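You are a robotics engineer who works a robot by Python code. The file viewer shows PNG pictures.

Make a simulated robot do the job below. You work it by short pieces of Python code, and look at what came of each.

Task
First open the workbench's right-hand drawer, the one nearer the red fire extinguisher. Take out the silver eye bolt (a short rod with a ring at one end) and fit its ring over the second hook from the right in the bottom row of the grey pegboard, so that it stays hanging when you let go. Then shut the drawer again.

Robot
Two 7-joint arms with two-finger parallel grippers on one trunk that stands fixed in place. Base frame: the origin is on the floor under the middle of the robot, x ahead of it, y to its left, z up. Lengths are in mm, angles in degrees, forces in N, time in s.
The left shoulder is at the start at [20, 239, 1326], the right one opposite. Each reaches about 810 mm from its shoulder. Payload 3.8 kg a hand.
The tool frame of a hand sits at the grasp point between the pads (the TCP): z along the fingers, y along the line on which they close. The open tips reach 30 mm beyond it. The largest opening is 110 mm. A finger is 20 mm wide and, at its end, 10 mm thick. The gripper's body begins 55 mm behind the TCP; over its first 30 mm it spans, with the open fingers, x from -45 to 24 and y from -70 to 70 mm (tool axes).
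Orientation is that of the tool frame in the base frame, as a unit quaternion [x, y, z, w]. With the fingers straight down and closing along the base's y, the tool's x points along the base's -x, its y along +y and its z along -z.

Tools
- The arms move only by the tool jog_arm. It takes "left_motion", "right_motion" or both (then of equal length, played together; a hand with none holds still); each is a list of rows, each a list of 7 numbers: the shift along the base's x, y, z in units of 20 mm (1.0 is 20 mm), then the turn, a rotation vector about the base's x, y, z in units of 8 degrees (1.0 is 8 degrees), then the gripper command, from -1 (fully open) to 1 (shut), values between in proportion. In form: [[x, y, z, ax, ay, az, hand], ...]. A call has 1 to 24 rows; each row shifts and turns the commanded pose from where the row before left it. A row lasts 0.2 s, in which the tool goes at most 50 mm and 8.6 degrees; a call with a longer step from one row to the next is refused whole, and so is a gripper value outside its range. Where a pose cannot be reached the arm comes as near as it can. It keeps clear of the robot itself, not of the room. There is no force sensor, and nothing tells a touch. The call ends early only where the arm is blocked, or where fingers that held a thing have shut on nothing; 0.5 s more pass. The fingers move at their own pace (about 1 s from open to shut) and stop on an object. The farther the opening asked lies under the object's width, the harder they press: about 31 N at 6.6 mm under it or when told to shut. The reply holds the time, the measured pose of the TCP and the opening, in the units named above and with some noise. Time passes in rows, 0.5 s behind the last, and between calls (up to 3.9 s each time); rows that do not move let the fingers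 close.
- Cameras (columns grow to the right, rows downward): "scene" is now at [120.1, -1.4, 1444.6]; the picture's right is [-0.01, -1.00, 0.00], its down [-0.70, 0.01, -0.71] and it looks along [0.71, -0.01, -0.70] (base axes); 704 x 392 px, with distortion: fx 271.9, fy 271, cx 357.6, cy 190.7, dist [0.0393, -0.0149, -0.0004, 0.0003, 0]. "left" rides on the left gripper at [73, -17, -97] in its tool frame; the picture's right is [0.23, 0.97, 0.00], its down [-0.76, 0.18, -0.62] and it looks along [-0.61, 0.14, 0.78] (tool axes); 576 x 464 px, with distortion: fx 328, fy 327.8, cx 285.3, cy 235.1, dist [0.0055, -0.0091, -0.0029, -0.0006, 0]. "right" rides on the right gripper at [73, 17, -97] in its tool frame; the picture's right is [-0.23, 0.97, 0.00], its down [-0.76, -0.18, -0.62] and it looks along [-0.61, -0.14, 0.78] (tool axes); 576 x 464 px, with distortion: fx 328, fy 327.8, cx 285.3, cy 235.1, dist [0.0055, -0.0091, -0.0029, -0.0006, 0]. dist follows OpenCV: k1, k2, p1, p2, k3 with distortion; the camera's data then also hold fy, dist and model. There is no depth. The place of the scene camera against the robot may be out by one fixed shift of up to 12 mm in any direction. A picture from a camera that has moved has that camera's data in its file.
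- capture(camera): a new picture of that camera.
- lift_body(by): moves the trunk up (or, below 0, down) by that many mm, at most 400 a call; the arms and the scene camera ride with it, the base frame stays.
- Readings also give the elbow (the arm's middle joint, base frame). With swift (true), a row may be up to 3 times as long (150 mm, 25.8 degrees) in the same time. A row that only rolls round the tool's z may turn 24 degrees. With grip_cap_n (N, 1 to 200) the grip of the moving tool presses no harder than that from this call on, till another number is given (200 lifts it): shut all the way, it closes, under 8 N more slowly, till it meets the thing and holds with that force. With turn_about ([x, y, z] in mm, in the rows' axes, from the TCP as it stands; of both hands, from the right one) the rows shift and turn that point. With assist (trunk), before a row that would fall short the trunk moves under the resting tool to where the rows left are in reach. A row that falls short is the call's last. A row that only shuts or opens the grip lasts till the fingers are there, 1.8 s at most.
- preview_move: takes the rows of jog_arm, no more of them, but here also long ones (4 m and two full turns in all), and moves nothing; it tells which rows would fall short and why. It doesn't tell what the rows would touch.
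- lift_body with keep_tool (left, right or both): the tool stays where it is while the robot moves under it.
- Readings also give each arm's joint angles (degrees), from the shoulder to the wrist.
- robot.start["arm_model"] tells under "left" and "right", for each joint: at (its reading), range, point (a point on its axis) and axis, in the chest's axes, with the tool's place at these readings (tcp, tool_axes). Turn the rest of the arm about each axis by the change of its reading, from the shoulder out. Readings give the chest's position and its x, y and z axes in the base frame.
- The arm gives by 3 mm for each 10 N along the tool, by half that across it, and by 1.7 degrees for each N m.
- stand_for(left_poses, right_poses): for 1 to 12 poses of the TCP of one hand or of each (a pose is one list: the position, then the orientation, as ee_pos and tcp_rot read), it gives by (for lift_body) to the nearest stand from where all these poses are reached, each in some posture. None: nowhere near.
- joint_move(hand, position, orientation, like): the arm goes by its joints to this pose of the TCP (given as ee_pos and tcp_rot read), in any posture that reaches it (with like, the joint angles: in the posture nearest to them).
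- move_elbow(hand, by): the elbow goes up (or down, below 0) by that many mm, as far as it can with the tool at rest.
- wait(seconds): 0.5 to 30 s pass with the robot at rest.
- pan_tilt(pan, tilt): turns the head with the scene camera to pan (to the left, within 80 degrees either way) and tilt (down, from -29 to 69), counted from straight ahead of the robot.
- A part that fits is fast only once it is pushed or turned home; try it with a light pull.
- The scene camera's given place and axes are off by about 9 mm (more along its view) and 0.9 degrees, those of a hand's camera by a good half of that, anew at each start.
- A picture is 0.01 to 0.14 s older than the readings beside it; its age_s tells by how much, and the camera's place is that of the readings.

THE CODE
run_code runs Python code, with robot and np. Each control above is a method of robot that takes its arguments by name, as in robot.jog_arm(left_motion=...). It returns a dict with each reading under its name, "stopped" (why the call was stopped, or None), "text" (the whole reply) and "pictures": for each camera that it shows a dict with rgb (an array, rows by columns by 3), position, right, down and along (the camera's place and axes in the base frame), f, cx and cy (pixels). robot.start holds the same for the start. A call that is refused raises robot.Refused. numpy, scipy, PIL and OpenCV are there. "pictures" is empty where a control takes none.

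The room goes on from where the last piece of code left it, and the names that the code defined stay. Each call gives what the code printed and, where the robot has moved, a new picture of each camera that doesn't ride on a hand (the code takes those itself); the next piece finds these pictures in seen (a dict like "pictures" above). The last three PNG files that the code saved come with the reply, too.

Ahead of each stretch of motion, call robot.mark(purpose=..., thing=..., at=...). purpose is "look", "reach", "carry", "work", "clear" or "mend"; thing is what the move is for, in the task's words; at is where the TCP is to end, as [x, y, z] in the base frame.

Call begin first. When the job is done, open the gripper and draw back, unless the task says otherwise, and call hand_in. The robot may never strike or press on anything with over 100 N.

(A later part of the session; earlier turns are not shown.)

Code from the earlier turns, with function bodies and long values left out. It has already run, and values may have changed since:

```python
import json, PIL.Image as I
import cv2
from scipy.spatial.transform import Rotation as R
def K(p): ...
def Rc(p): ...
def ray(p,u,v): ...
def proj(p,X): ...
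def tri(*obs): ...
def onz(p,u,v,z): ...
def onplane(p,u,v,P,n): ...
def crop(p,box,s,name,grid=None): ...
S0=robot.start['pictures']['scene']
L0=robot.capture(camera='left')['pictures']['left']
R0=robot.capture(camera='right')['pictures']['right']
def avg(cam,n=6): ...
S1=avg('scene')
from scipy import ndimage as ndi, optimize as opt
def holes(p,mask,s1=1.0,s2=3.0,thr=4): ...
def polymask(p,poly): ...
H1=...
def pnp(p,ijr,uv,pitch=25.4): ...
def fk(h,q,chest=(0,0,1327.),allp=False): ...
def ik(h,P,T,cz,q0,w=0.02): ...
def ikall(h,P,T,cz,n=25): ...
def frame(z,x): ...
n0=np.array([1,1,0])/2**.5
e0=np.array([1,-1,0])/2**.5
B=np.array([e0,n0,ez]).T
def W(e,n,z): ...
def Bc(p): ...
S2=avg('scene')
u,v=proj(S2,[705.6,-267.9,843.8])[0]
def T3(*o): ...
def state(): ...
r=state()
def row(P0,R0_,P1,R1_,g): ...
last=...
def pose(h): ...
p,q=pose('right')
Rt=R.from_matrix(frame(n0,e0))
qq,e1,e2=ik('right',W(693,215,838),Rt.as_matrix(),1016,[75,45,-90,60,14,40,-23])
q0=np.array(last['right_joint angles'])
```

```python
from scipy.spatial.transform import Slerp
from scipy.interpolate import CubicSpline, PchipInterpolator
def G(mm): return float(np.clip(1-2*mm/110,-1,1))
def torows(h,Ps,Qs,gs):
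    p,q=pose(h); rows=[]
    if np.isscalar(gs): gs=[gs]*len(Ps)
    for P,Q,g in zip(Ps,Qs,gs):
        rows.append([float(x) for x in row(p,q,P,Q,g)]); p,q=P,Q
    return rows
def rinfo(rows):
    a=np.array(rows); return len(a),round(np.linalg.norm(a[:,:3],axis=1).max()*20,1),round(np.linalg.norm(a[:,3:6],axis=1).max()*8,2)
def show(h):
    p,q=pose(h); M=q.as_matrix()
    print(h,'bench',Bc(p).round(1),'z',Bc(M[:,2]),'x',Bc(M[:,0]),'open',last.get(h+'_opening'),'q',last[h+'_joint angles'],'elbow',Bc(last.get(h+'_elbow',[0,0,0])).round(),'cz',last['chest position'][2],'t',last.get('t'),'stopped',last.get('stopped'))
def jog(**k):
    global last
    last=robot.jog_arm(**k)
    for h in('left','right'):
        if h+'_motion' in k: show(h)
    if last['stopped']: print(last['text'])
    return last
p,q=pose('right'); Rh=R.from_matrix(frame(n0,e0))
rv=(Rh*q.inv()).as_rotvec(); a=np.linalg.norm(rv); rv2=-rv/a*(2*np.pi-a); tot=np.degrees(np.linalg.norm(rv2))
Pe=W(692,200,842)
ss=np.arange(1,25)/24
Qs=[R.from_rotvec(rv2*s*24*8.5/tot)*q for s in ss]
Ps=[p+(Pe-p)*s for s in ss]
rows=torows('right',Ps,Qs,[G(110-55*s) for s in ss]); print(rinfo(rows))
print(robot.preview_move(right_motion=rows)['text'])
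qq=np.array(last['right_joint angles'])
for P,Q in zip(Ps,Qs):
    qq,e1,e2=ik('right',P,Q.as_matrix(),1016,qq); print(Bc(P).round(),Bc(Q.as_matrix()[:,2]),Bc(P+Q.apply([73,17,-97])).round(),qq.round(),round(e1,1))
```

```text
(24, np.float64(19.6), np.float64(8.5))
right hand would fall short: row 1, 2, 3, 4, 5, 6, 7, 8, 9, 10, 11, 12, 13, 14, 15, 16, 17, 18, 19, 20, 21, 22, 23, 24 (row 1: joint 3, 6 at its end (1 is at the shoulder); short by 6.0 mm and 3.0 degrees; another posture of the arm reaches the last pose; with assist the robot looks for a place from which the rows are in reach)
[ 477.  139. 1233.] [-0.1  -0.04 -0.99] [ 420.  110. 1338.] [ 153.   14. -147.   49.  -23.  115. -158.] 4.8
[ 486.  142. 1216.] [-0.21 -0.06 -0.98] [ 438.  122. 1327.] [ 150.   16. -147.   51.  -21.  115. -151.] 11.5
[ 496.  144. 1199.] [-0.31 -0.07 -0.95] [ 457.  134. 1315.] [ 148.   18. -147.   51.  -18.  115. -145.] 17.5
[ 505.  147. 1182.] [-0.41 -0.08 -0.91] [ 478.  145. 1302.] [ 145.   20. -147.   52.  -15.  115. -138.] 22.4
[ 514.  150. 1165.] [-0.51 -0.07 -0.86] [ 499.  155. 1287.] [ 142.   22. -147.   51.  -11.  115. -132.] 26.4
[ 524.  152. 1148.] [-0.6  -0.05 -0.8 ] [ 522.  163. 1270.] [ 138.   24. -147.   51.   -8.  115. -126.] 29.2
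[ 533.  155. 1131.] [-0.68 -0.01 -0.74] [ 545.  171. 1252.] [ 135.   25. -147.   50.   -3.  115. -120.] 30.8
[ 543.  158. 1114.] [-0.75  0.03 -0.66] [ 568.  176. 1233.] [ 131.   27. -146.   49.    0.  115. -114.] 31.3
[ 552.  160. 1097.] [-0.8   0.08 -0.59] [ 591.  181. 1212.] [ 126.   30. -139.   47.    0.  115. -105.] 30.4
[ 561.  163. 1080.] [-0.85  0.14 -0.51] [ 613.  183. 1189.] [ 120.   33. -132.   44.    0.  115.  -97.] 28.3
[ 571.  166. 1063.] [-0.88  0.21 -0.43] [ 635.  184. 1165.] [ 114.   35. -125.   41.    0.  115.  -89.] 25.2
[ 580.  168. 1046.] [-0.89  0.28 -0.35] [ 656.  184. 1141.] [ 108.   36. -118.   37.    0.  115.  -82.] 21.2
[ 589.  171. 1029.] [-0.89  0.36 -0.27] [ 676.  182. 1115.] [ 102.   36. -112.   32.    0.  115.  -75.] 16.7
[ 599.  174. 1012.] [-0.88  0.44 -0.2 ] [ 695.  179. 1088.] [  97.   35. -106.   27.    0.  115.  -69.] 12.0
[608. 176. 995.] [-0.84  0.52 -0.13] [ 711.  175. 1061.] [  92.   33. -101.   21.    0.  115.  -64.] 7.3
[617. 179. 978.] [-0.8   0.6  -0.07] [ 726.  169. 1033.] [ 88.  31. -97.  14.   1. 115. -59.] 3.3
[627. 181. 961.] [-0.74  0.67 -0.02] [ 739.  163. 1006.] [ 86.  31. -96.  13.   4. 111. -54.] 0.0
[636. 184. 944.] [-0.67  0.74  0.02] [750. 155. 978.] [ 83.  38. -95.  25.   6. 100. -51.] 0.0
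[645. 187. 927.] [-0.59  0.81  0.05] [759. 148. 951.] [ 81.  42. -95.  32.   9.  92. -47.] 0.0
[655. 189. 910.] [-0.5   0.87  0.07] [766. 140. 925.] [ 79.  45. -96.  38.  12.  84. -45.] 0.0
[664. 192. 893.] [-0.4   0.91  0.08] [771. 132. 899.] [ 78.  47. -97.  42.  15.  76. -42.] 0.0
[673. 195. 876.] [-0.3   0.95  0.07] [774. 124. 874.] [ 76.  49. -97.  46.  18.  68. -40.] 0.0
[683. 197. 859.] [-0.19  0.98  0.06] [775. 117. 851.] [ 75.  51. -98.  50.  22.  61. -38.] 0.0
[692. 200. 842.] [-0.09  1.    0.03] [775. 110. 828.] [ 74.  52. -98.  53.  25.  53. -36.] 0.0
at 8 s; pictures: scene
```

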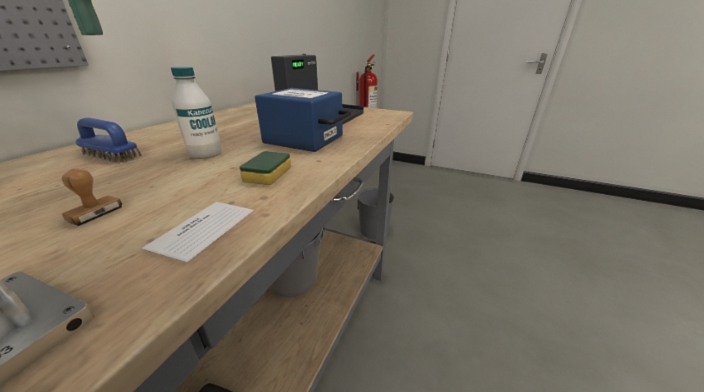

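```python
def resample(h,Pd,Qd,vl=30,va=8.3,ease=True,nmin=1):
    p,q=pose(h); Pd=np.vstack([p]+list(Pd)); Qd=R.concatenate([q]+list(Qd))
    dl=np.linalg.norm(np.diff(Pd,axis=0),axis=1)/vl; da=np.degrees((Qd[1:]*Qd[:-1].inv()).magnitude())/va
    c=np.r_[0,np.cumsum(np.maximum(dl,da)+1e-9)]
    if ease:
        n=max(nmin,int(np.ceil(c[-1]+1))); w=np.ones(n); w[0]=.5; w[-1]=.5
    else:
        n=max(nmin,int(np.ceil(c[-1]))); w=np.ones(n)
    t=np.clip(np.cumsum(w)/w.sum()*c[-1],0,c[-1])
    return np.c_[[np.interp(t,c,Pd[:,i]) for i in range(3)]].T,list(Slerp(c,Qd)(t))
def sim(h,Ps,Qs,cz=None,step=2):
    qq=np.array(last[h+'_joint angles']); cz=cz or last['chest position'][2]
    for i,(P,Q) in enumerate(zip(Ps,Qs)):
        qq,e1,e2=ik(h,P,Q.as_matrix(),cz,qq)
        if i%step==0 or i==len(Ps)-1: print(i,Bc(P).round(),Bc(Q.as_matrix()[:,2]),'cam',Bc(P+Q.apply([73,17 if h=='right' else -17,-97])).round(),qq.round(),round(e1,1))
q1,_,_=ik('right',W(692,205,840),Rh.as_matrix(),1016,[75,45,-90,60,14,40,-23]); q0=np.array(last['right_joint angles'])
ss=np.arange(1,41)/40
Qd=[R.from_matrix(fk('right',q0+(q1-q0)*s)[1]) for s in ss]; Pd=[p+(W(692,205,840)-p)*s for s in ss]
Ps,Qs=resample('right',Pd,Qd,va=8.55,ease=False)
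rows=torows('right',Ps,Qs,G(60)); print(rinfo(rows)); sim('right',Ps,Qs)
print(robot.preview_move(right_motion=rows[:24])['text'])
```

```text
(26, np.float64(26.3), np.float64(8.41))
0 [ 480.  140. 1227.] [-0.1   0.06 -0.99] cam [ 424.  100. 1328.] [ 152.   19. -139.   52.  -27.  112. -155.] 0.0
2 [ 503.  147. 1186.] [-0.29  0.18 -0.94] cam [ 462.  107. 1295.] [ 147.   26. -140.   54.  -20.  106. -145.] 0.0
4 [ 523.  153. 1150.] [-0.45  0.28 -0.85] cam [ 499.  115. 1264.] [ 142.   31. -140.   55.  -13.  102. -136.] 0.0
6 [ 541.  159. 1116.] [-0.57  0.38 -0.73] cam [ 537.  123. 1233.] [ 137.   35. -140.   55.   -6.   98. -127.] 0.0
8 [ 559.  164. 1084.] [-0.64  0.48 -0.6 ] cam [ 575.  130. 1200.] [ 131.   38. -141.   55.    1.   95. -119.] 0.0
10 [ 575.  169. 1053.] [-0.68  0.57 -0.47] cam [ 612.  135. 1165.] [ 125.   41. -141.   55.    8.   92. -110.] 0.0
12 [ 591.  174. 1024.] [-0.67  0.66 -0.34] cam [ 648.  138. 1126.] [ 120.   43. -140.   55.   15.   88. -102.] 0.0
14 [607. 179. 995.] [-0.63  0.74 -0.23] cam [ 681.  138. 1084.] [ 115.   45. -140.   55.   22.   84.  -93.] 0.0
16 [623. 184. 967.] [-0.56  0.82 -0.13] cam [ 710.  136. 1038.] [ 110.   46. -140.   55.   29.   80.  -84.] 0.0
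18 [638. 189. 938.] [-0.46  0.89 -0.06] cam [734. 132. 991.] [ 106.   47. -140.   56.   36.   75.  -76.] 0.0
20 [653. 193. 910.] [-0.34  0.94 -0.01] cam [751. 126. 942.] [ 102.   48. -140.   58.   43.   70.  -68.] 0.0
22 [669. 198. 882.] [-0.21  0.98  0.02] cam [762. 119. 893.] [  98.   48. -140.   59.   51.   64.  -60.] 0.0
24 [684. 203. 854.] [-0.07  1.    0.01] cam [765. 111. 846.] [  95.   48. -139.   60.   58.   58.  -52.] 0.0
25 [692. 205. 840.] [-0.  1. -0.] cam [765. 108. 823.] [  94.   47. -139.   61.   62.   54.  -48.] 0.0
every row is in reach
at 8 s; pictures: scene
```

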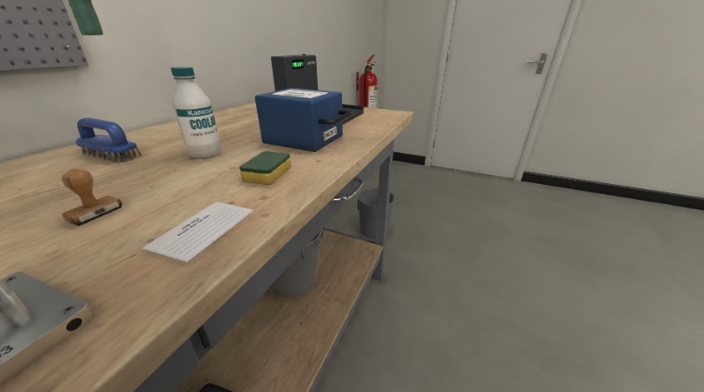

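```python
rows=torows('right',Ps[:24],Qs[:24],[G(110)]*10+[G(60)]*14)
robot.mark(purpose='reach',thing="workbench's right-hand drawer handle",at=list(W(695,305,836)))
jog(right_motion=rows)
R1=avg('right'); S3=avg('scene')
crop(R1,(0,0,576,464),2,'a.png',50)
crop(S3,(290,130,490,270),6,'b.png',10)
print(proj(R1,W(695,305,836)))
```

```text
right bench [675.2 199.2 866.5] z [-0.14  0.99  0.02] x [0.96 0.13 0.25] open 59.9 q [89.6, 52.2, -122.7, 60.5, 40.8, 55.6, -50.9] elbow [ 508. -168.  997.] cz 1015.9 t 12.8 stopped None
[[345.32  69.33]]
at 13 s; pictures: scene, a.png, b.png
```

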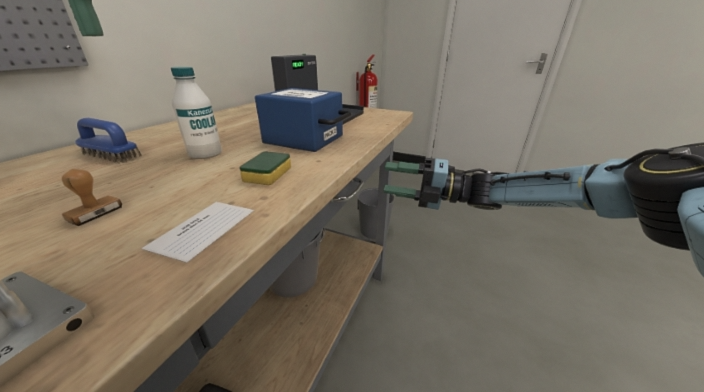

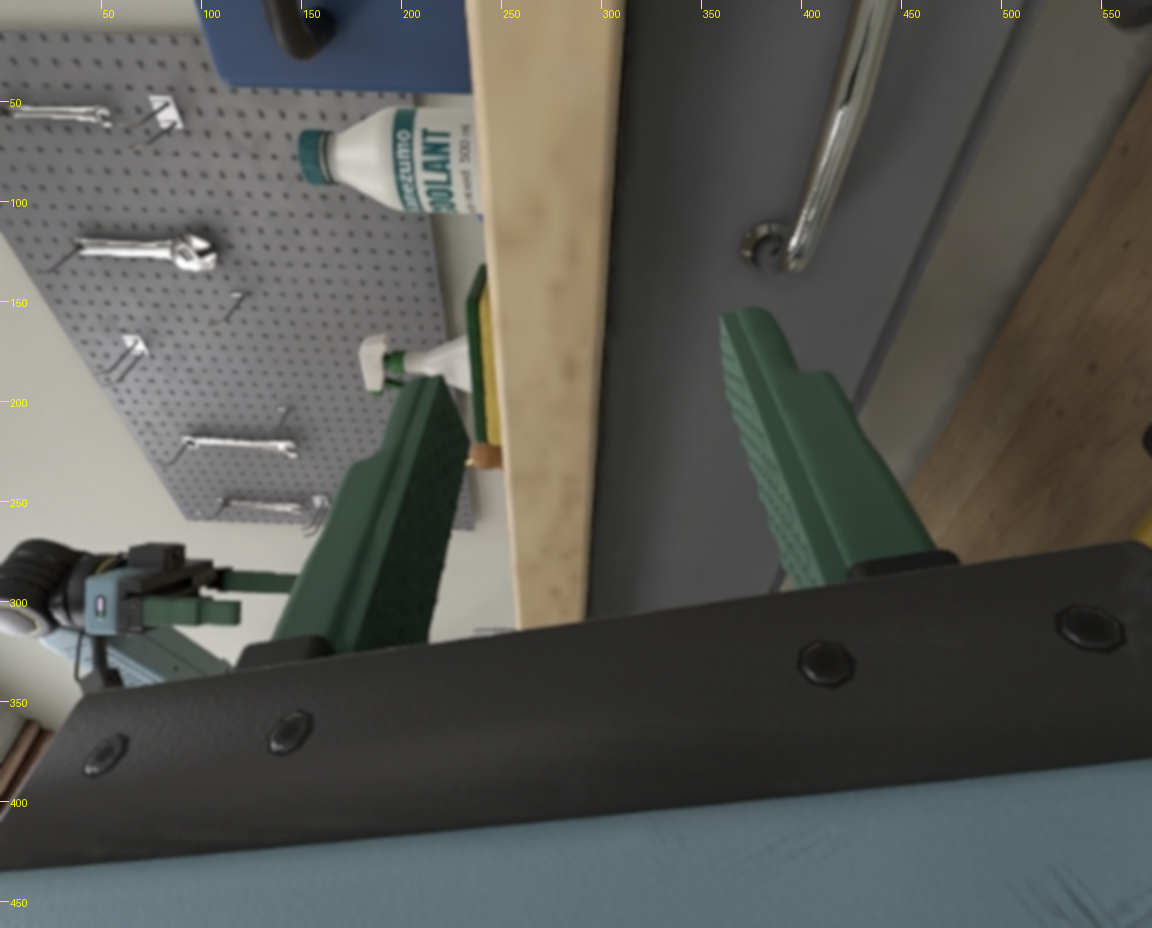

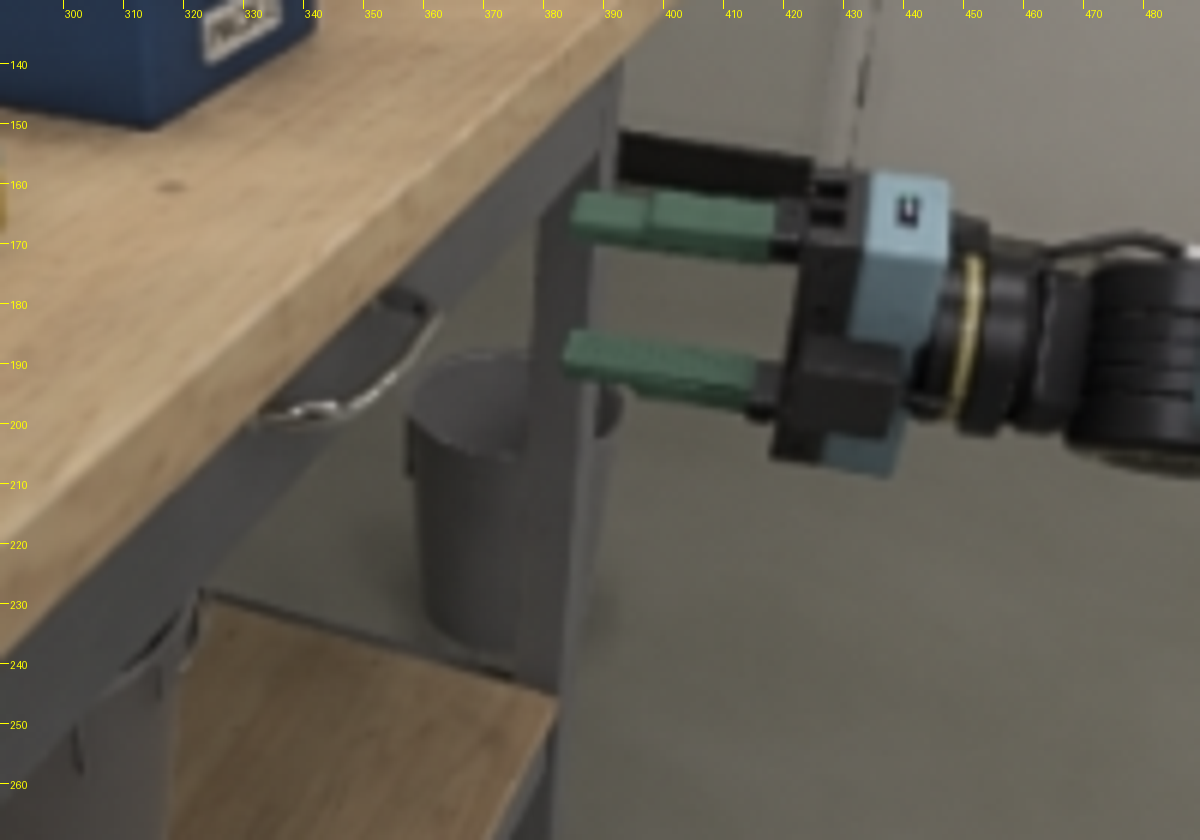

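```python
p,q=pose('right'); RP1=(p,q)
for sy in(-1,1):
    for sx in(-1,1):
        X=p+q.apply([10*sx,30*sy,30]); print(sy,sx,proj(S3,X),proj(R1,X))
print('post base',T3((S3,330,198),(R1,384,123)))
print('post corner',T3((S3,342,198.3),(R1,397,128),(S0,430,200.3)))
print('hook top',T3((S1,369,143),(R1,115,146)),'hook bend',T3((S1,374,151),(R1,111.5,159)),'tip',T3((S1,375,144.5),(R1,105,161.5)))
for uv in [(397,128),(408,100),(421,60),(430,30),(436,2)]: print(uv,Bc(onz(R1,*uv,830)),Bc(onplane(R1,*uv,n0*308,n0)))
crop(R1,(170,130,430,290),5,'a.png',10); crop(R1,(80,110,160,190),10,'b.png',10)
```

```text
-1 -1 [[381.4  181.79]] [[228.56 219.45]]
-1 1 [[383.04 176.33]] [[213.39 183.49]]
1 -1 [[381.16 200.47]] [[354.82 194.93]]
1 1 [[382.7  194.95]] [[350.12 154.51]]
post base (array([647.58, 354.48, 807.82]), [16.4, 16.4])
post corner (array([662.92, 327.44, 809.84]), [12.3, 20.5, 8.5])
hook top (array([ 213.19,  995.47, 1410.31]), [19.7, 19.7]) hook bend (array([ 213.68,  925.06, 1393.27]), [18.9, 18.9]) tip (array([ 212.34,  914.83, 1411.47]), [21.4, 21.4])
(397, 128) [708.59 216.57 830.  ] [659.89 308.   797.2 ]
(408, 100) [719.17 214.26 830.  ] [677.94 308.   795.6 ]
(421, 60) [730.85 213.54 830.  ] [700.06 308.   795.09]
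(430, 30) [738.21 213.58 830.  ] [714.41 308.   795.12]
(436, 2) [744.04 215.24 830.  ] [726.36 308.   796.29]
at 13 s; pictures: a.png, b.png
```

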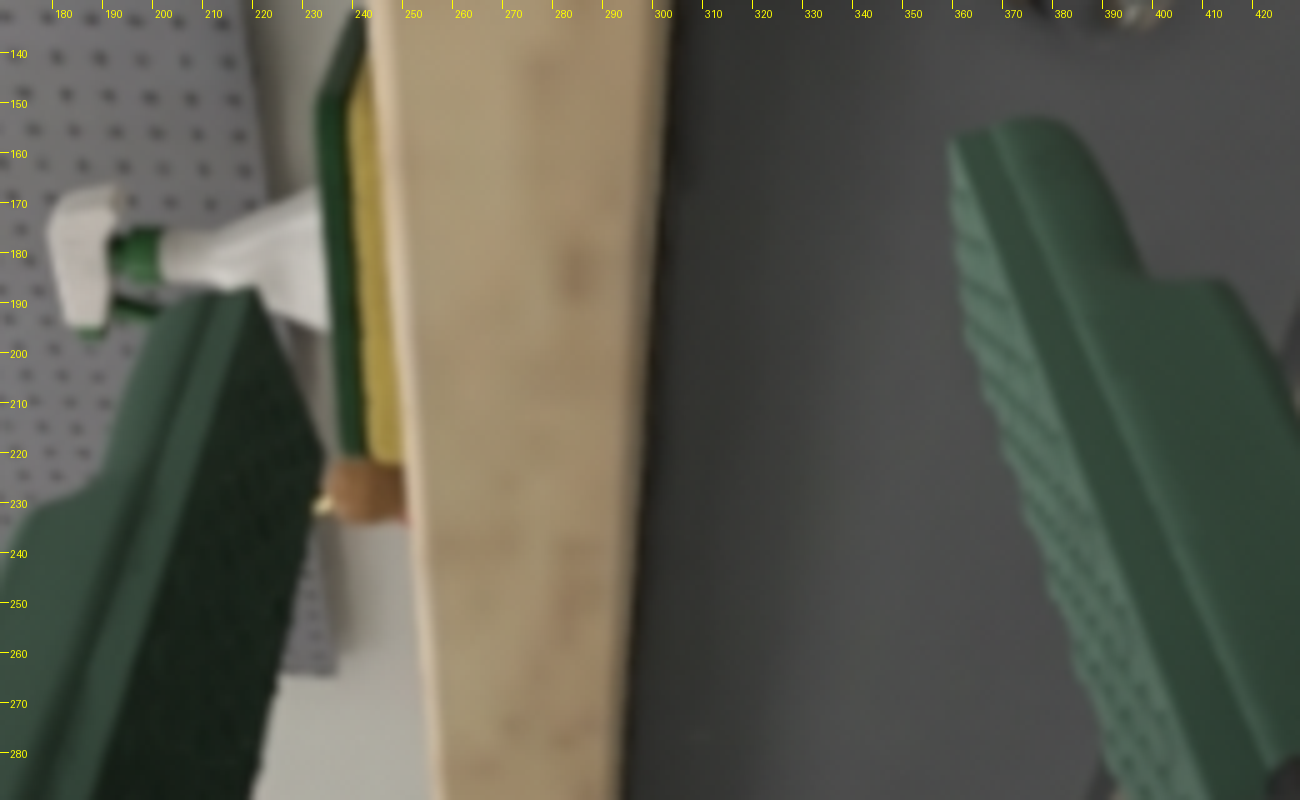

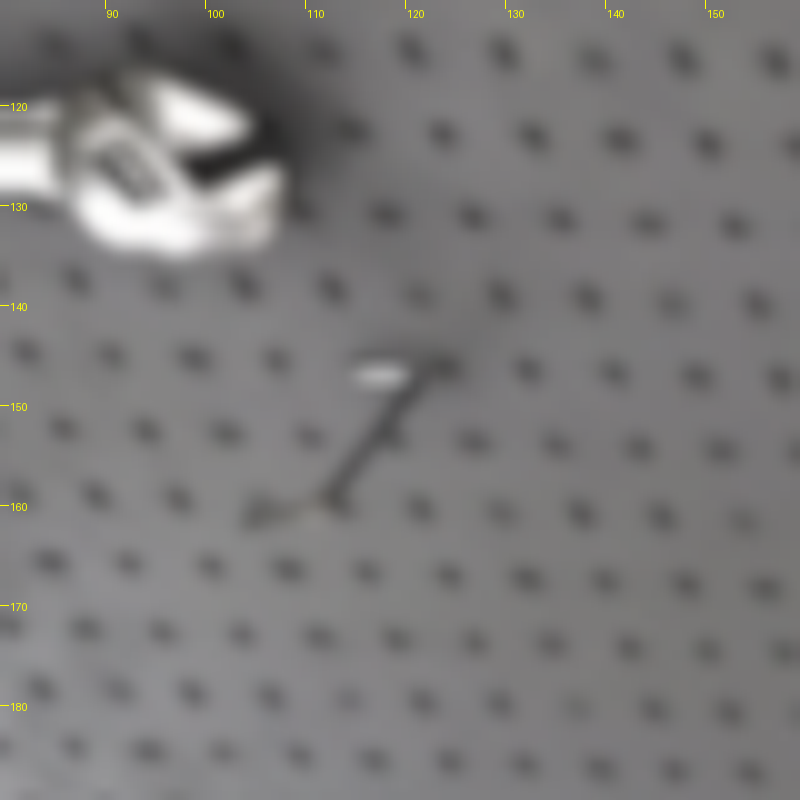

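```python
def und(p,uv): return cv2.undistortPoints(np.array(uv,float).reshape(-1,1,2),K(p),np.array(p['dist'],float))[:,0]
def grow(p,Hs,seeds,tol=.22):
    ij=np.array([s[0] for s in seeds],float); xy=und(p,[s[1] for s in seeds]); U=und(p,Hs); c=ij.mean(0)
    A=np.linalg.lstsq(np.c_[xy,np.ones(len(xy))],ij,rcond=None)[0]; Hm=np.vstack([A.T,[0,0,1]])
    for rad in (2.5,3,4,5,7,9,12,16,22,40):
        g=cv2.perspectiveTransform(U[:,None],Hm)[:,0]
        ok=(np.abs(g-g.round()).max(1)<tol)&(np.linalg.norm(g-c,axis=1)<rad)
        Hm=cv2.findHomography(U[ok],g[ok].round(),cv2.RANSAC,.15)[0]
    g=cv2.perspectiveTransform(U[:,None],Hm)[:,0]; ok=(np.abs(g-g.round()).max(1)<.1)
    return g[ok].round(),Hs[ok],Hm
def gij(p,Hm,uv): return cv2.perspectiveTransform(und(p,[uv])[:,None],Hm)[0,0]
gS1=grow(S1,H1,[((0,0),(368.7,151.2)),((2,0),(384,150.8)),((0,-2),(368,166.5)),((2,-2),(383.3,166.3))])
HR1=holes(R1,polymask(R1,[(3,20),(98,22),(108,48),(150,52),(145,100),(210,112),(218,160),(175,160),(175,228),(95,245),(3,112)]))
gR1=grow(R1,HR1,[((0,-1),(132,146.3)),((0,-3),(149,147)),((2,-1),(135.7,131.4)),((-2,-1),(129.7,160.8))])
print(len(gS1[0]),len(gR1[0]),gij(S1,gS1[2],(457.5,230.5)),gij(R1,gR1[2],(237,265)),gij(S1,gS1[2],(185.5,248)))
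for pp,g in((S1,gS1),(R1,gR1)):
    a,b,c=pnp(pp,g[0],g[1]); print(Bc(b),np.degrees(R.from_matrix(B.T@a).as_rotvec()),np.median(c))
crop(S0,(200,0,290,80),8,'a.png',10); crop(L0,(300,280,400,350),8,'b.png',10); crop(S1,(420,110,580,155),8,'c.png',10)
```

```text
479 203 [ 13.31 -11.5 ] [-22.29 -22.68] [-22.2 -11.5]
[ 219.64  973.55 1401.83] [0.65 0.68 0.  ] 0.10069827339218625
[ 139.09 1092.08 1409.03] [41.16 25.11  3.61] 4.961904737332868
at 13 s; pictures: a.png, b.png, c.png
```

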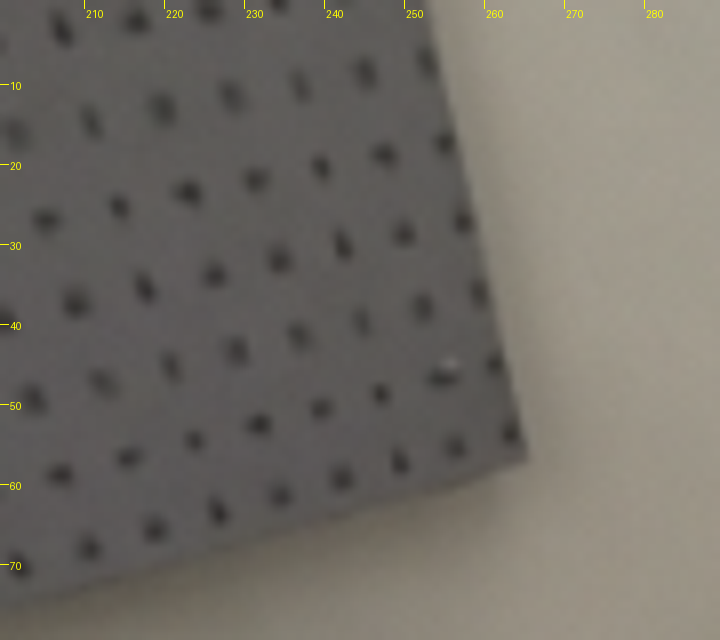

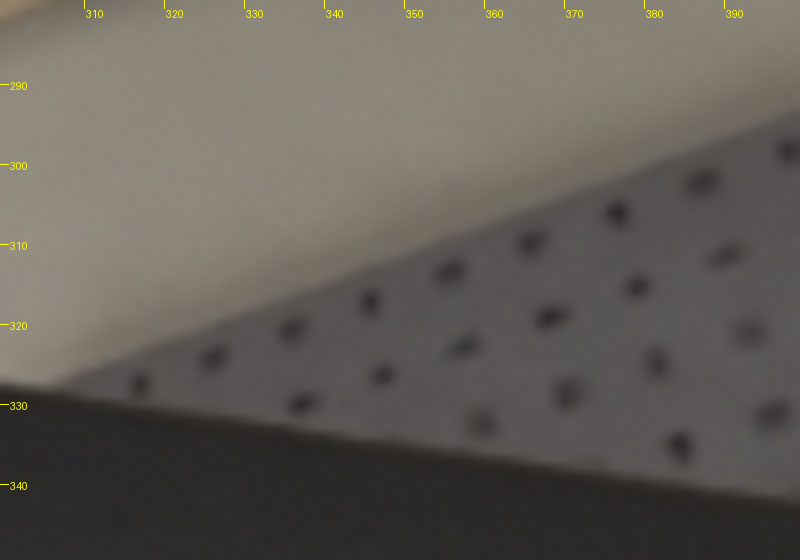

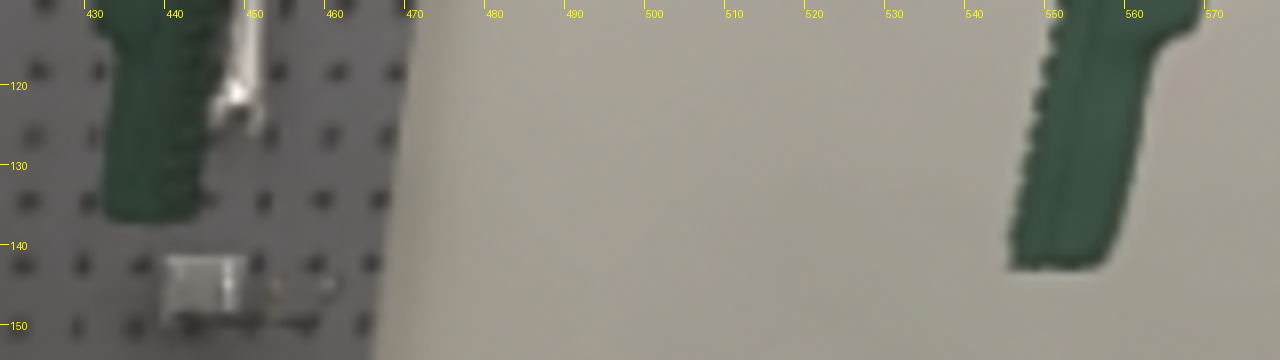

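```python
gR1=grow(R1,HR1,[((0,-1),(132,146.3)),((0,-3),(149,147)),((2,-1),(126.8,131)),((-2,-1),(137.5,161))])
HS0=holes(S0,polymask(S0,[(3,3),(250,3),(262,55),(185,78),(170,64),(120,70),(120,95),(3,126)]))
gS0=grow(S0,HS0,[((12,-11),(256.5,55.5)),((9,-11),(234.5,61.3)),((12,-8),(250,28.7)),((9,-8),(226.5,34))])
HL0=holes(L0,polymask(L0,[(312,327),(425,286),(448,342),(380,338)])|polymask(L0,[(505,262),(573,237),(573,345),(560,335)]),1.3,3.5)
gL0=grow(L0,HL0,[((11,-11),(326,324)),((7,-11),(366,310)),((7,-10),(368.3,319)),((6,-9),(381.6,325))])
print(gij(R1,gR1[2],(237,265)),gij(S0,gS0[2],(265.5,56.5)))
for pp,g in((S1,gS1),(R1,gR1),(S0,gS0),(L0,gL0)):
    a,b,c=pnp(pp,g[0],g[1]); print(len(c),Bc(b),np.degrees(R.from_matrix(B.T@a).as_rotvec()),np.median(c))
pl,ql=np.array([475.9,137.3,1484.]),R.from_quat([0,1,0,.001])
for sy in(-1,1):
    for sx in(-1,1):
        X=pl+ql.apply([10*sx,55*sy,30]); print(sy,sx,proj(S1,X),proj(L0,X), proj(R0,np.array([424.9,-235,1559.4])+R.from_quat([.001,1,0,.001]).apply([10*sx,55*sy,30])))
print(R0['position'],RP1[1].inv().apply(R1['position']-RP1[0]),RP1[1].inv().apply(Rc(R1).T))
im=I.new('RGB',(1280,960))
im.paste(crop(L0,(110,120,190,180+0),8,'t.png',10),(0,0)); im.paste(crop(L0,(385,185,465,245),8,'t.png',10),(640,0))
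im.paste(crop(R0,(130,185,210,245),8,'t.png',10),(0,480)); im.paste(crop(R0,(400,130,480,190),8,'t.png',10),(640,480)); im.save('a.png')
```

```text
[-22.22 -11.51] [ 13.19 -11.4 ]
479 [ 219.64  973.55 1401.83] [0.65 0.68 0.  ] 0.10069827339218625
402 [ 209.58  982.97 1359.15] [-0.38 -0.36 -0.02] 0.1521696952859718
149 [ 229.22  974.57 1406.55] [ 0.96  0.08 -0.36] 0.1337140648360865
53 [ 182.12  974.27 1385.12] [0.18 0.24 0.08] 0.17956245983850502
-1 -1 [[532.95 161.34]] [[158.47 182.37]] [[176.75 222.84]]
-1 1 [[531.61 163.73]] [[158.12 139.55]] [[157.35 187.49]]
1 -1 [[437.04 154.56]] [[390.65 228.  ]] [[411.64 176.16]]
1 1 [[431.77 156.23]] [[409.52 193.58]] [[412.05 132.23]]
[ 355.1 -217.8 1656.6] [ 73.38  17.16 -96.98] [[-0.23  0.97 -0.  ]
 [-0.76 -0.18 -0.62]
 [-0.61 -0.14  0.78]]
at 13 s; pictures: t.png, a.png
```

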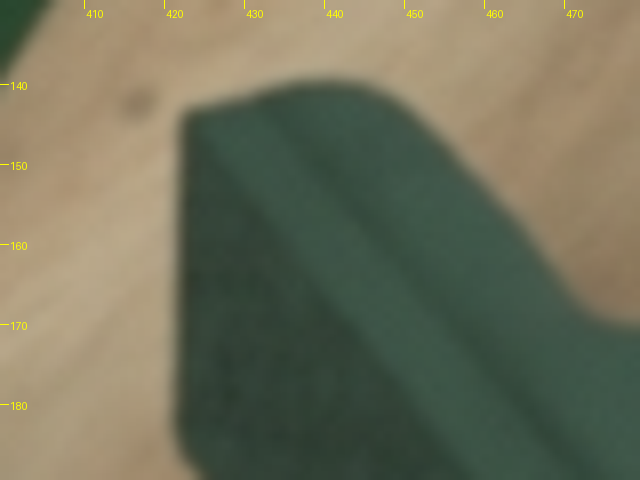

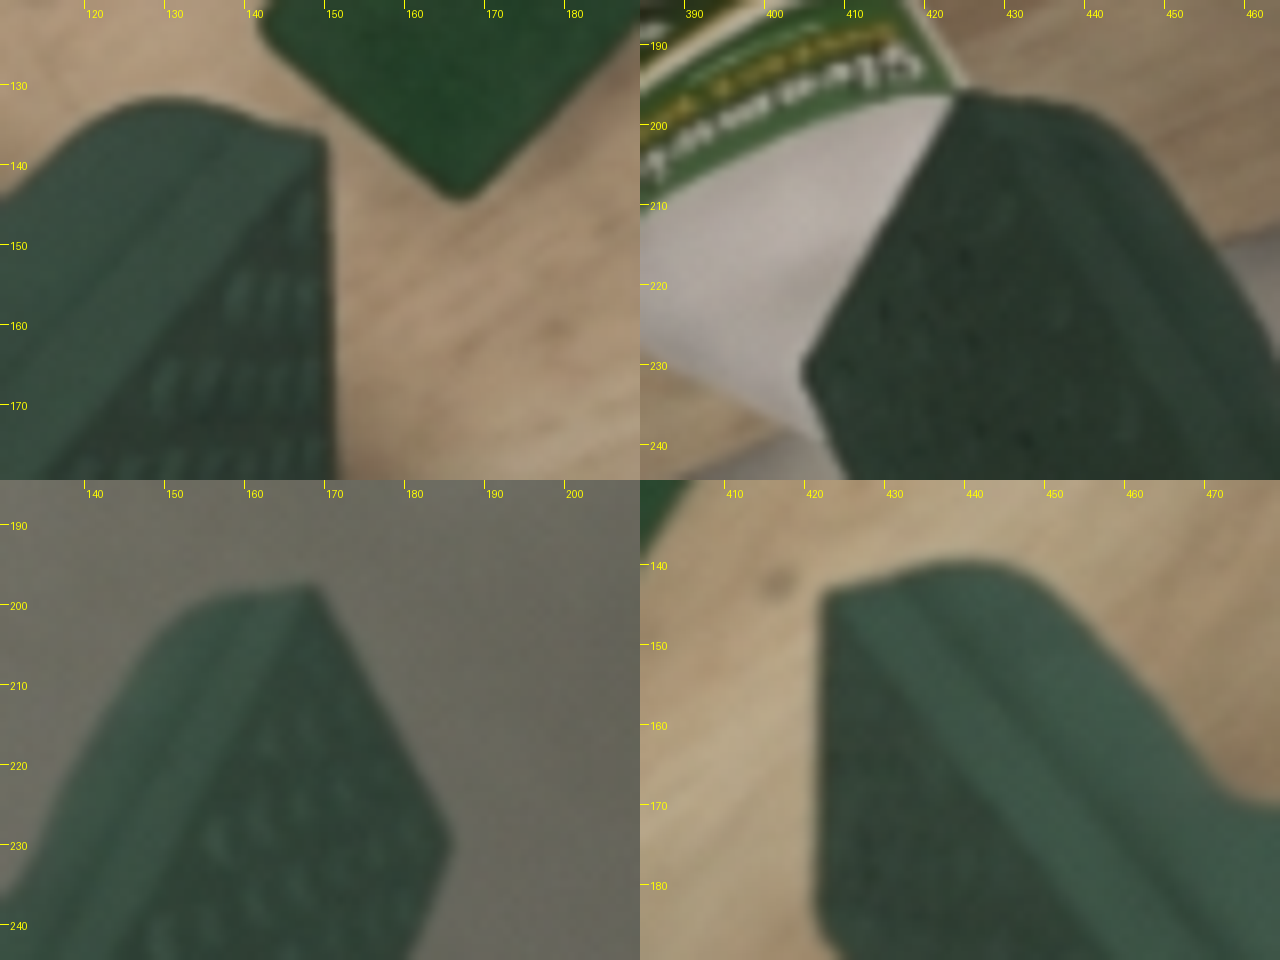

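```python
CT={'right':(np.array([73.,17.2,-97.]),np.array([[-.2290,.9734,0],[-.7606,-.1789,-.6241],[-.6075,-.1429,.7813]]).T),
    'left':(np.array([73.,-17.2,-97.]),np.array([[.2290,.9734,0],[-.7606,.1789,-.6241],[-.6075,.1429,.7813]]).T)}
def toolcam(h):
    p=dict(R0); p['position']=CT[h][0]; p['right'],p['down'],p['along']=CT[h][1].T; p['cam']=h; return p
def toolof(p):
    t,M=CT[p['cam']]; Q=R.from_matrix(Rc(p)@M.T); return p['position']-Q.apply(t),Q
for pp in(S0,S1,S2,S3): pp['cam']='scene'
for pp in(R0,R1): pp['cam']='right'
L0['cam']='left'
_avg=avg
def avg(cam,n=6):
    p=_avg(cam,n); p['cam']=cam; return p
def fix(p,x,extra=None):
    i={'scene':0,'right':9,'left':15}[p['cam']]; M=Rc(p); o=dict(p)
    o['position']=p['position']+M@x[i+3:i+6]+(x[6:9] if i==0 else 0); rv=x[i:i+3]
    if extra is not None: o['position']=o['position']+extra[3:]; rv=rv+extra[:3]
    o['right'],o['down'],o['along']=(M@cv2.Rodrigues(np.radians(rv))[0]).T; return o
gL0=(gL0[0]-[1,0],gL0[1],gL0[2])
views={'S0':S0,'S1':S1,'S3':S3,'R0':R0,'R1':R1,'L0':L0}
grids={'S0':gS0,'S1':gS1,'R1':gR1,'L0':gL0}
tipobs=[('left',(10,-55,30),(150,136.5)),('left',(-10,55,30),(404.5,231)),('left',(10,55,30),(424,195.5)),
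 ('right',(-10,-55,30),(186,230)),('right',(10,-55,30),(169,197.5)),('right',(-10,55,30),(421.3,184)),('right',(10,55,30),(422,143)),
 ('right',(-10,-30,30),(234.5,220)),('right',(10,-30,30),(219.5,187)),('right',(10,30,30),(359,157))]
pr,qr=toolof(R1); pl,ql=toolof(L0)
known=[('S1',pl+ql.apply([10,-55,30]),(545.5,143)),('S1',pl+ql.apply([-10,55,30]),(444.3,135.5)),
       ('S3',pr+qr.apply([10,30,30]),(385,184.3)),('S3',pr+qr.apply([-10,30,30]),(383.5,189.5))]
feats=[{'S0':(416,171),'S3':(318,160.5),'R0':(339.3,150.3)},
 {'S0':(365,217),'S3':(252,210),'L0':(195,42),'R0':(403,56)},
 {'S0':(343,202.5),'S3':(216.5,202),'L0':(224,79),'R0':(431,74)},
 {'S0':(306.3,232),'S3':(142.7,248),'L0':(275.5,34),'R0':(476,11)},
 {'S0':(529,107),'S3':(413,111.5),'R0':(208,286)}]
def BA():
    names=list(views); nv=len(names)
    F0=np.array([tri(*[(views[k],*uv) for k,uv in f.items()])[0] for f in feats])
    x0=np.r_[np.zeros(21),[210,975,1380,0,0,0,25.4],np.zeros(6*nv),F0.ravel()]
    def res(x,parts=False):
        V={k:fix(views[k],x,x[28+6*i:34+6*i]) for i,k in enumerate(names)}
        O=W(*x[21:24]); M=B@cv2.Rodrigues(np.radians(x[24:27]))[0]
        r={'prior':np.r_[x[0:3]/.7,x[3:6]/[6,6,10],x[6:9]/7,x[9:12]/.4,x[12:15]/[3,3,7],x[15:18]/.4,x[18:21]/[3,3,7],x[24:26]/.05,(x[27]-25.4)/.1],
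           'view':(x[28:28+6*nv].reshape(-1,6)/[.1,.1,.1,1,1,1]).ravel()}
        for k,g in grids.items():
            st=max(1,len(g[0])//80); ij=g[0][::st]; X=O+(np.c_[ij[:,0],0*ij[:,0],ij[:,1]]*x[27])@M.T
            r['g'+k]=((proj(V[k],X)-g[1][::st])/.5).ravel()
        r['tip']=np.concatenate([(proj(fix(toolcam(h),x),X)[0]-uv)/1.5 for h,X,uv in tipobs])
        r['known']=np.concatenate([(proj(V[k],X)[0]-uv)/1. for k,X,uv in known])
        F=x[28+6*nv:].reshape(-1,3)
        r['feat']=np.concatenate([(proj(V[k],F[i])[0]-uv)/.8 for i,f in enumerate(feats) for k,uv in f.items()])
        return (r,V,F) if parts else np.concatenate(list(r.values()))
    s=opt.least_squares(res,x0,loss='soft_l1',f_scale=2,x_scale='jac'); r,V,F=res(s.x,True)
    print({k:round(float(np.sqrt((v**2).mean())),2) for k,v in r.items()}); x=s.x
    print('scene',x[:9],'right',x[9:15],'left',x[15:21],'board',x[21:28]); print('tip',r['tip']*1.5,'known',r['known']); print(Bc(F))
    return x,V
CAL,V=BA()
def C(p): return fix(p,CAL)
print('post base',T3((V['S3'],330,198),(V['R1'],384,123)))
print('post corner',T3((V['S3'],342,198.3),(V['R1'],397,128),(V['S0'],430,200.3)))
print('far corner',T3((V['S0'],450,184),(V['S3'],361.5,181)))
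print('hook top',T3((V['S1'],369,143),(V['R1'],115,147)),'hook bend',T3((V['S1'],374,151),(V['R1'],112.5,159.5)),'tip',T3((V['S1'],375,144.5),(V['R1'],104.5,161.3)))
```

```text
{'prior': 0.79, 'view': 0.26, 'gS0': 0.28, 'gS1': 0.25, 'gR1': 0.33, 'gL0': 0.32, 'tip': 0.65, 'known': 0.45, 'feat': 0.37}
scene [ -0.55   0.14  -0.79  -3.39  10.44   5.57  -0.5    4.08 -10.98] right [-0.03 -0.53 -0.04 -1.82 -1.28  0.49] left [ 0.12 -0.35 -0.17 -0.92 -1.55 11.91] board [ 213.65  977.04 1371.3    -0.     -0.      0.06   25.37]
tip [ 0.28 -1.04 -1.33  1.34  0.83 -0.3   0.82  0.8  -0.75 -0.89 -0.82  1.32
 -0.64 -0.47  1.06  1.41  1.14 -1.46 -0.69 -0.87] known [-0.4  -0.52  0.62  0.8   0.25 -0.3   0.17 -0.09]
[[ 628.67  382.61  898.47]
 [ 396.51  369.45  898.64]
 [ 391.59  443.7   897.93]
 [ 267.08  434.98  897.46]
 [1251.36  301.68  896.81]]
post base (array([637.51, 358.88, 796.37]), [0.7, 0.7])
post corner (array([650.55, 328.46, 796.38]), [2.9, 1.5, 2.7])
far corner (array([761.54, 323.01, 796.82]), [0.9, 0.9])
hook top (array([ 213.49,  972.5 , 1397.35]), [0.1, 0.1]) hook bend (array([ 214.08,  907.33, 1380.15]), [0.9, 0.9]) tip (array([ 213.89,  897.56, 1399.66]), [1.1, 1.1])
at 13 s; pictures: none, as the robot has not moved
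```

```python
for uv in [(330,198),(341,198.5),(347,198),(354,193),(357,189),(359,186),(362,181),(353,178)]: print(uv,Bc(onz(V['S3'],*uv,796.5)))
for uv in [(430,200.3),(436,199),(443,194),(448,188),(450,184)]: print(uv,Bc(onz(V['S0'],*uv,796.5)))
for uv in [(305,135),(302.5,139.5),(298,146),(291,157)]: print(uv,Bc(onz(V['R0'],*uv,796.5)))
for uv in [(397,128),(408,100),(421,60),(430,30),(436,2)]: print(uv,Bc(onplane(V['R1'],*uv,n0*315,n0)))
print('edge top',[Bc(onz(V['S3'],*uv,898.5)) for uv in [(90,385),(200,295),(300,210),(380,141)]])
print('edge bottom',[Bc(onplane(V['R1'],*uv,n0*298,n0)) for uv in [(312,5),(294,300),(234,5),(258,300)]])
print('front bottom',[Bc(onplane(V['S3'],*uv,n0*359,n0)) for uv in [(210,346),(270,283),(320,228),(378,166),(390,153)]],Bc(onplane(V['R1'],505,20,n0*359,n0)))
for nm,uv,z in [('box corner',(415,158),898.5),('box left',(376,137),898.5),('sponge',(377,190),898.5),('coolant',(334,142),898.5),('spray',(200,163),898.5),('stamp',(279,196),898.5),('P03',(248,277),915)]: print(nm,Bc(onz(V['S0'],*uv,z)))
print('box handle',T3((V['S0'],436,141),(V['S3'],331,123)),T3((V['S0'],456,126),(V['S3'],350,114)))
print('spray top',T3((V['S1'],372,229),(V['R1'],180,180)),'coolant top',T3((V['S0'],331.5,87),(V['R1'],150,77)))
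```

```text
(330, 198) [638.36 359.52 796.5 ]
(341, 198.5) [647.65 333.05 796.5 ]
(347, 198) [656.24 320.31 796.5 ]
(354, 193) [687.69 314.75 796.5 ]
(357, 189) [711.51 316.41 796.5 ]
(359, 186) [729.97 318.35 796.5 ]
(362, 181) [762.15 322.63 796.5 ]
(353, 178) [769.37 354.03 796.5 ]
(430, 200.3) [653.04 326.87 796.5 ]
(436, 199) [671.14 316.81 796.5 ]
(443, 194) [705.77 313.36 796.5 ]
(448, 188) [741.1  316.87 796.5 ]
(450, 184) [762.39 322.4  796.5 ]
(305, 135) [672.14 316.03 796.5 ]
(302.5, 139.5) [686.15 317.19 796.5 ]
(298, 146) [708.11 316.81 796.5 ]
(291, 157) [745.72 317.64 796.5 ]
(397, 128) [656.74 315.   799.63]
(408, 100) [675.34 315.   797.86]
(421, 60) [698.14 315.   797.19]
(430, 30) [712.92 315.   797.13]
(436, 2) [725.25 315.   798.26]
edge top [array([143.16, 304.36, 898.5 ]), array([240.57, 300.51, 898.5 ]), array([428.75, 298.91, 898.5 ]), array([830.16, 297.55, 898.5 ])]
edge bottom [array([725.89, 298.  , 861.17]), array([471.52, 298.  , 859.83]), array([724.95, 298.  , 897.69]), array([469.1, 298. , 897.2])]
front bottom [array([260.66, 359.  , 741.48]), array([394.33, 359.  , 738.26]), array([581.66, 359.  , 740.89]), array([1011.51,  359.  ,  739.02]), array([1162.56,  359.  ,  739.18])] [708.57 359.   736.16]
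box corner [676.06 421.6  898.5 ]
box left [674.59 581.55 898.5 ]
sponge [488.98 410.85 898.5 ]
coolant [554.6  658.77 898.5 ]
spray [201.16 852.91 898.5 ]
stamp [288.11 577.85 898.5 ]
P03 [113.38 417.91 915.  ]
box handle (array([697.34, 380.15, 971.52]), [1.1, 1.1]) (array([810.74, 382.12, 969.7 ]), [0.4, 0.4])
spray top (array([ 200.46,  838.1 , 1168.45]), [2.4, 2.4]) coolant top (array([ 549.94,  646.51, 1091.65]), [3.4, 3.4])
at 13 s; pictures: none, as the robot has not moved
```

```python
def path(h,wps,vl=30,va=8.3,smooth=True,ease=True,nmin=1):
    p,q=pose(h); Pw=np.array([p]+[w[0] for w in wps]); Qw=R.concatenate([q]+[w[1] for w in wps])
    d=np.maximum(np.linalg.norm(np.diff(Pw,axis=0),axis=1)/vl,np.degrees((Qw[1:]*Qw[:-1].inv()).magnitude())/va)+1e-6
    t=np.r_[0,np.cumsum(d)]; tt=np.clip(np.linspace(0,t[-1],200)[1:],0,t[-1])
    Pd=(PchipInterpolator(t,Pw@B)(tt)@B.T) if smooth else np.c_[[np.interp(tt,t,Pw[:,i]) for i in range(3)]].T
    return resample(h,Pd,Slerp(t,Qw)(tt),vl,va,ease,nmin)
def Fb(z,x): return R.from_matrix(B@frame(z,x))
robot.mark(purpose='reach',thing="workbench's right-hand drawer handle",at=list(W(702,313,797)))
last=robot.lift_body(by=-70); show('right')
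Ps,Qs=path('right',[(W(697,255,797),Rh),(W(702,313,797),Rh)],vl=20)
rows=torows('right',Ps,Qs,G(60)); print(rinfo(rows))
t=robot.preview_move(right_motion=rows+[[-10,-10,0,0,0,0,1]])['text']; print(t)
if 'every row' in t:
    jog(right_motion=rows)
    R2=avg('right'); S4=avg('scene')
    crop(R2,(0,0,576,464),2,'a.png',50); crop(S4,(290,110,490,250),6,'b.png',10)
    print(proj(C(R2),[W(704,315,797),W(638,359,796.5)]))
```

```text
right bench [675.4 198.8 797.8] z [-0.14  0.99  0.02] x [0.96 0.13 0.26] open 59.9 q [90.2, 52.1, -123.7, 60.7, 41.6, 55.7, -51.4] elbow [ 507. -171.  931.] cz 945.7 t 14.2 stopped None
(7, np.float64(19.8), np.float64(5.62))
every row is in reach
right bench [703.6 313.5 798.3] z [-0.    1.   -0.01] x [ 1.  0. -0.] open 59.9 q [84.3, 31.2, -120.5, 35.3, 46.7, 49.1, -30.5] elbow [488. -53. 902.] cz 945.8 t 16.1 stopped None
[[290.55 231.86]
 [315.22 270.64]]
at 16 s; pictures: scene, a.png, b.png
```

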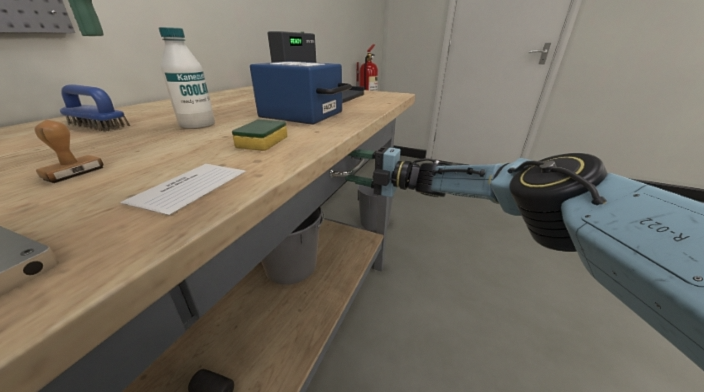

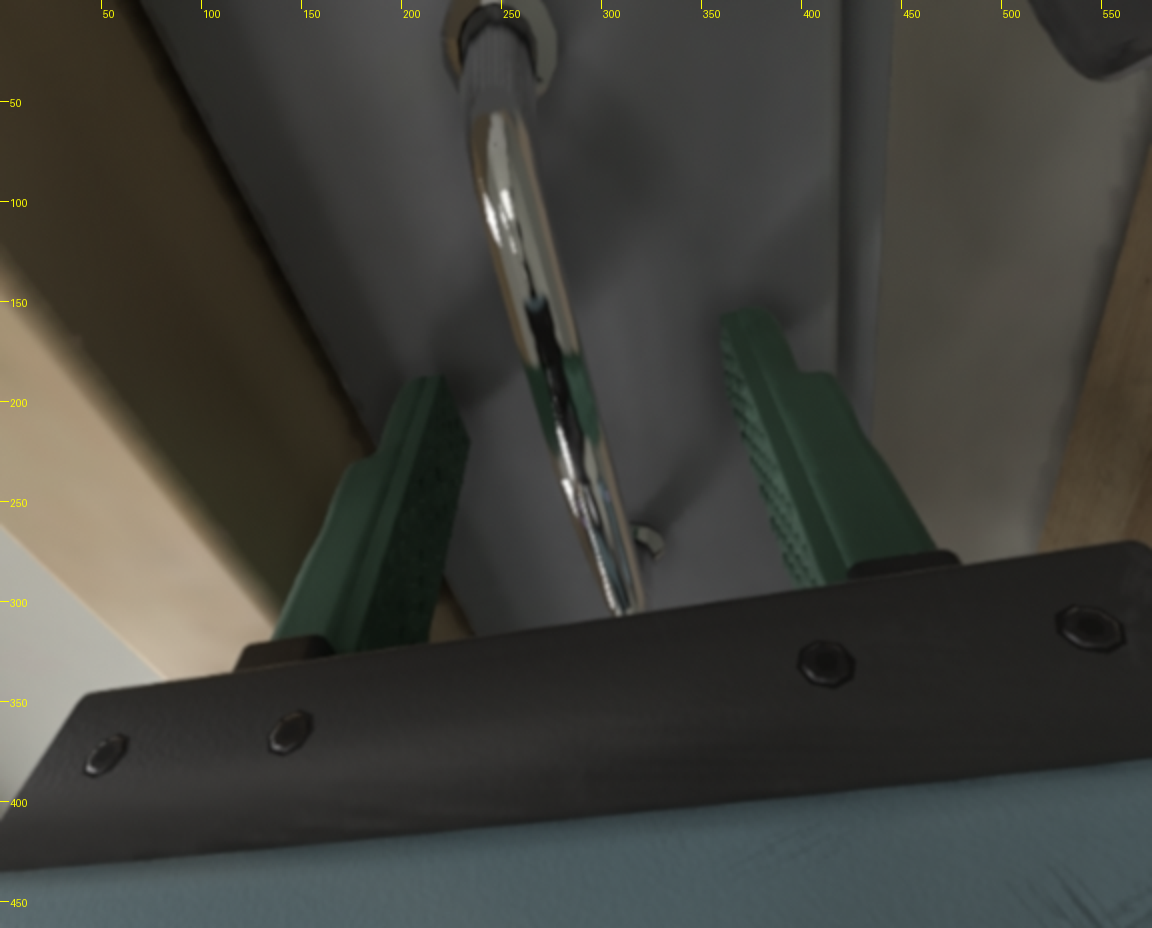

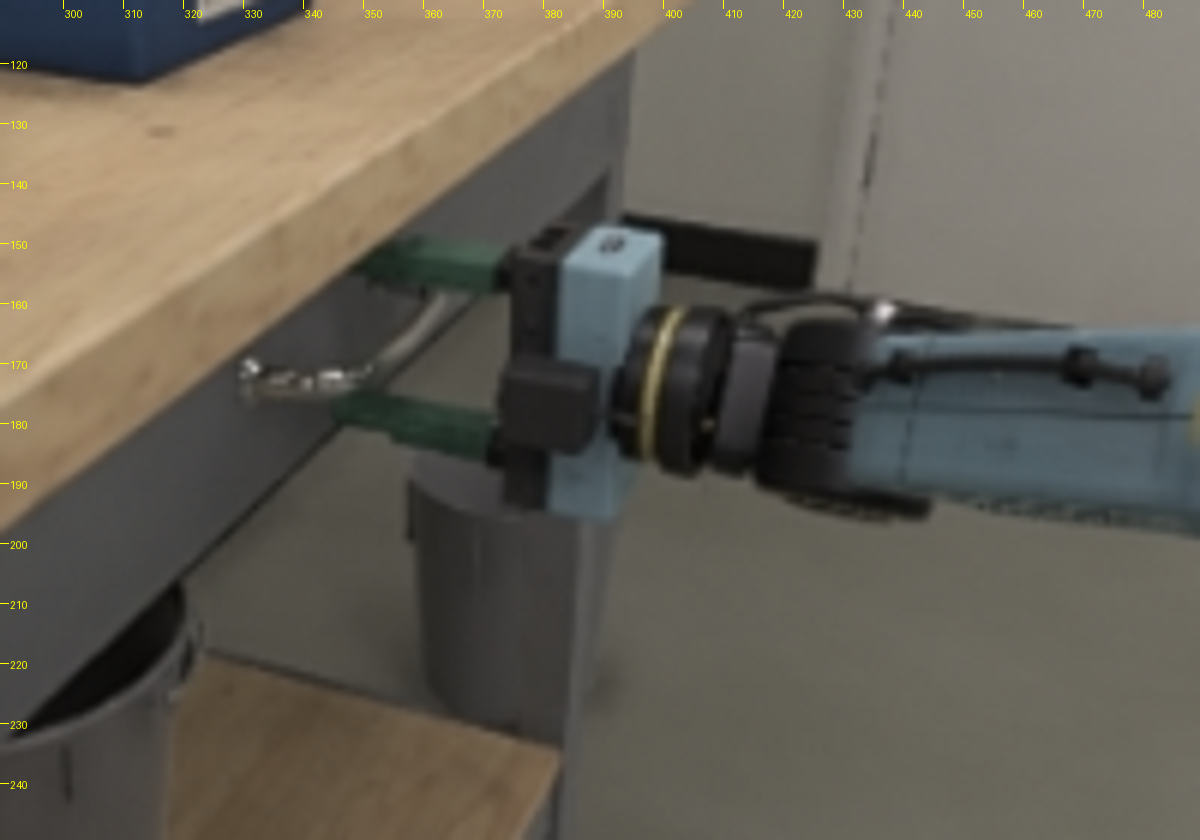

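```python
robot.mark(purpose='work',thing="workbench's right-hand drawer",at=list(W(703,83,797.5)))
Ps,Qs=path('right',[(W(703,83,797.5),Rh)],vl=15)
rows=[[0,0,0,0,0,0,1]]+torows('right',Ps,Qs,1); print(rinfo(rows))
jog(right_motion=rows)
R3=avg('right'); S5=avg('scene')
crop(R3,(0,0,576,464),1,'a.png',50); crop(S5,(240,90,560,392),4,'b.png',20)
```

```text
(18, np.float64(14.4), np.float64(0.02))
right bench [703.9  85.8 799.1] z [0.01 1.   0.  ] x [ 1.   -0.01 -0.  ] open 11.2 q [90.5, 69.2, -120.3, 69.8, 35.2, 53.0, -35.9] elbow [ 485. -263.  932.] cz 945.1 t 20.8 stopped None
at 21 s; pictures: scene, a.png, b.png
```

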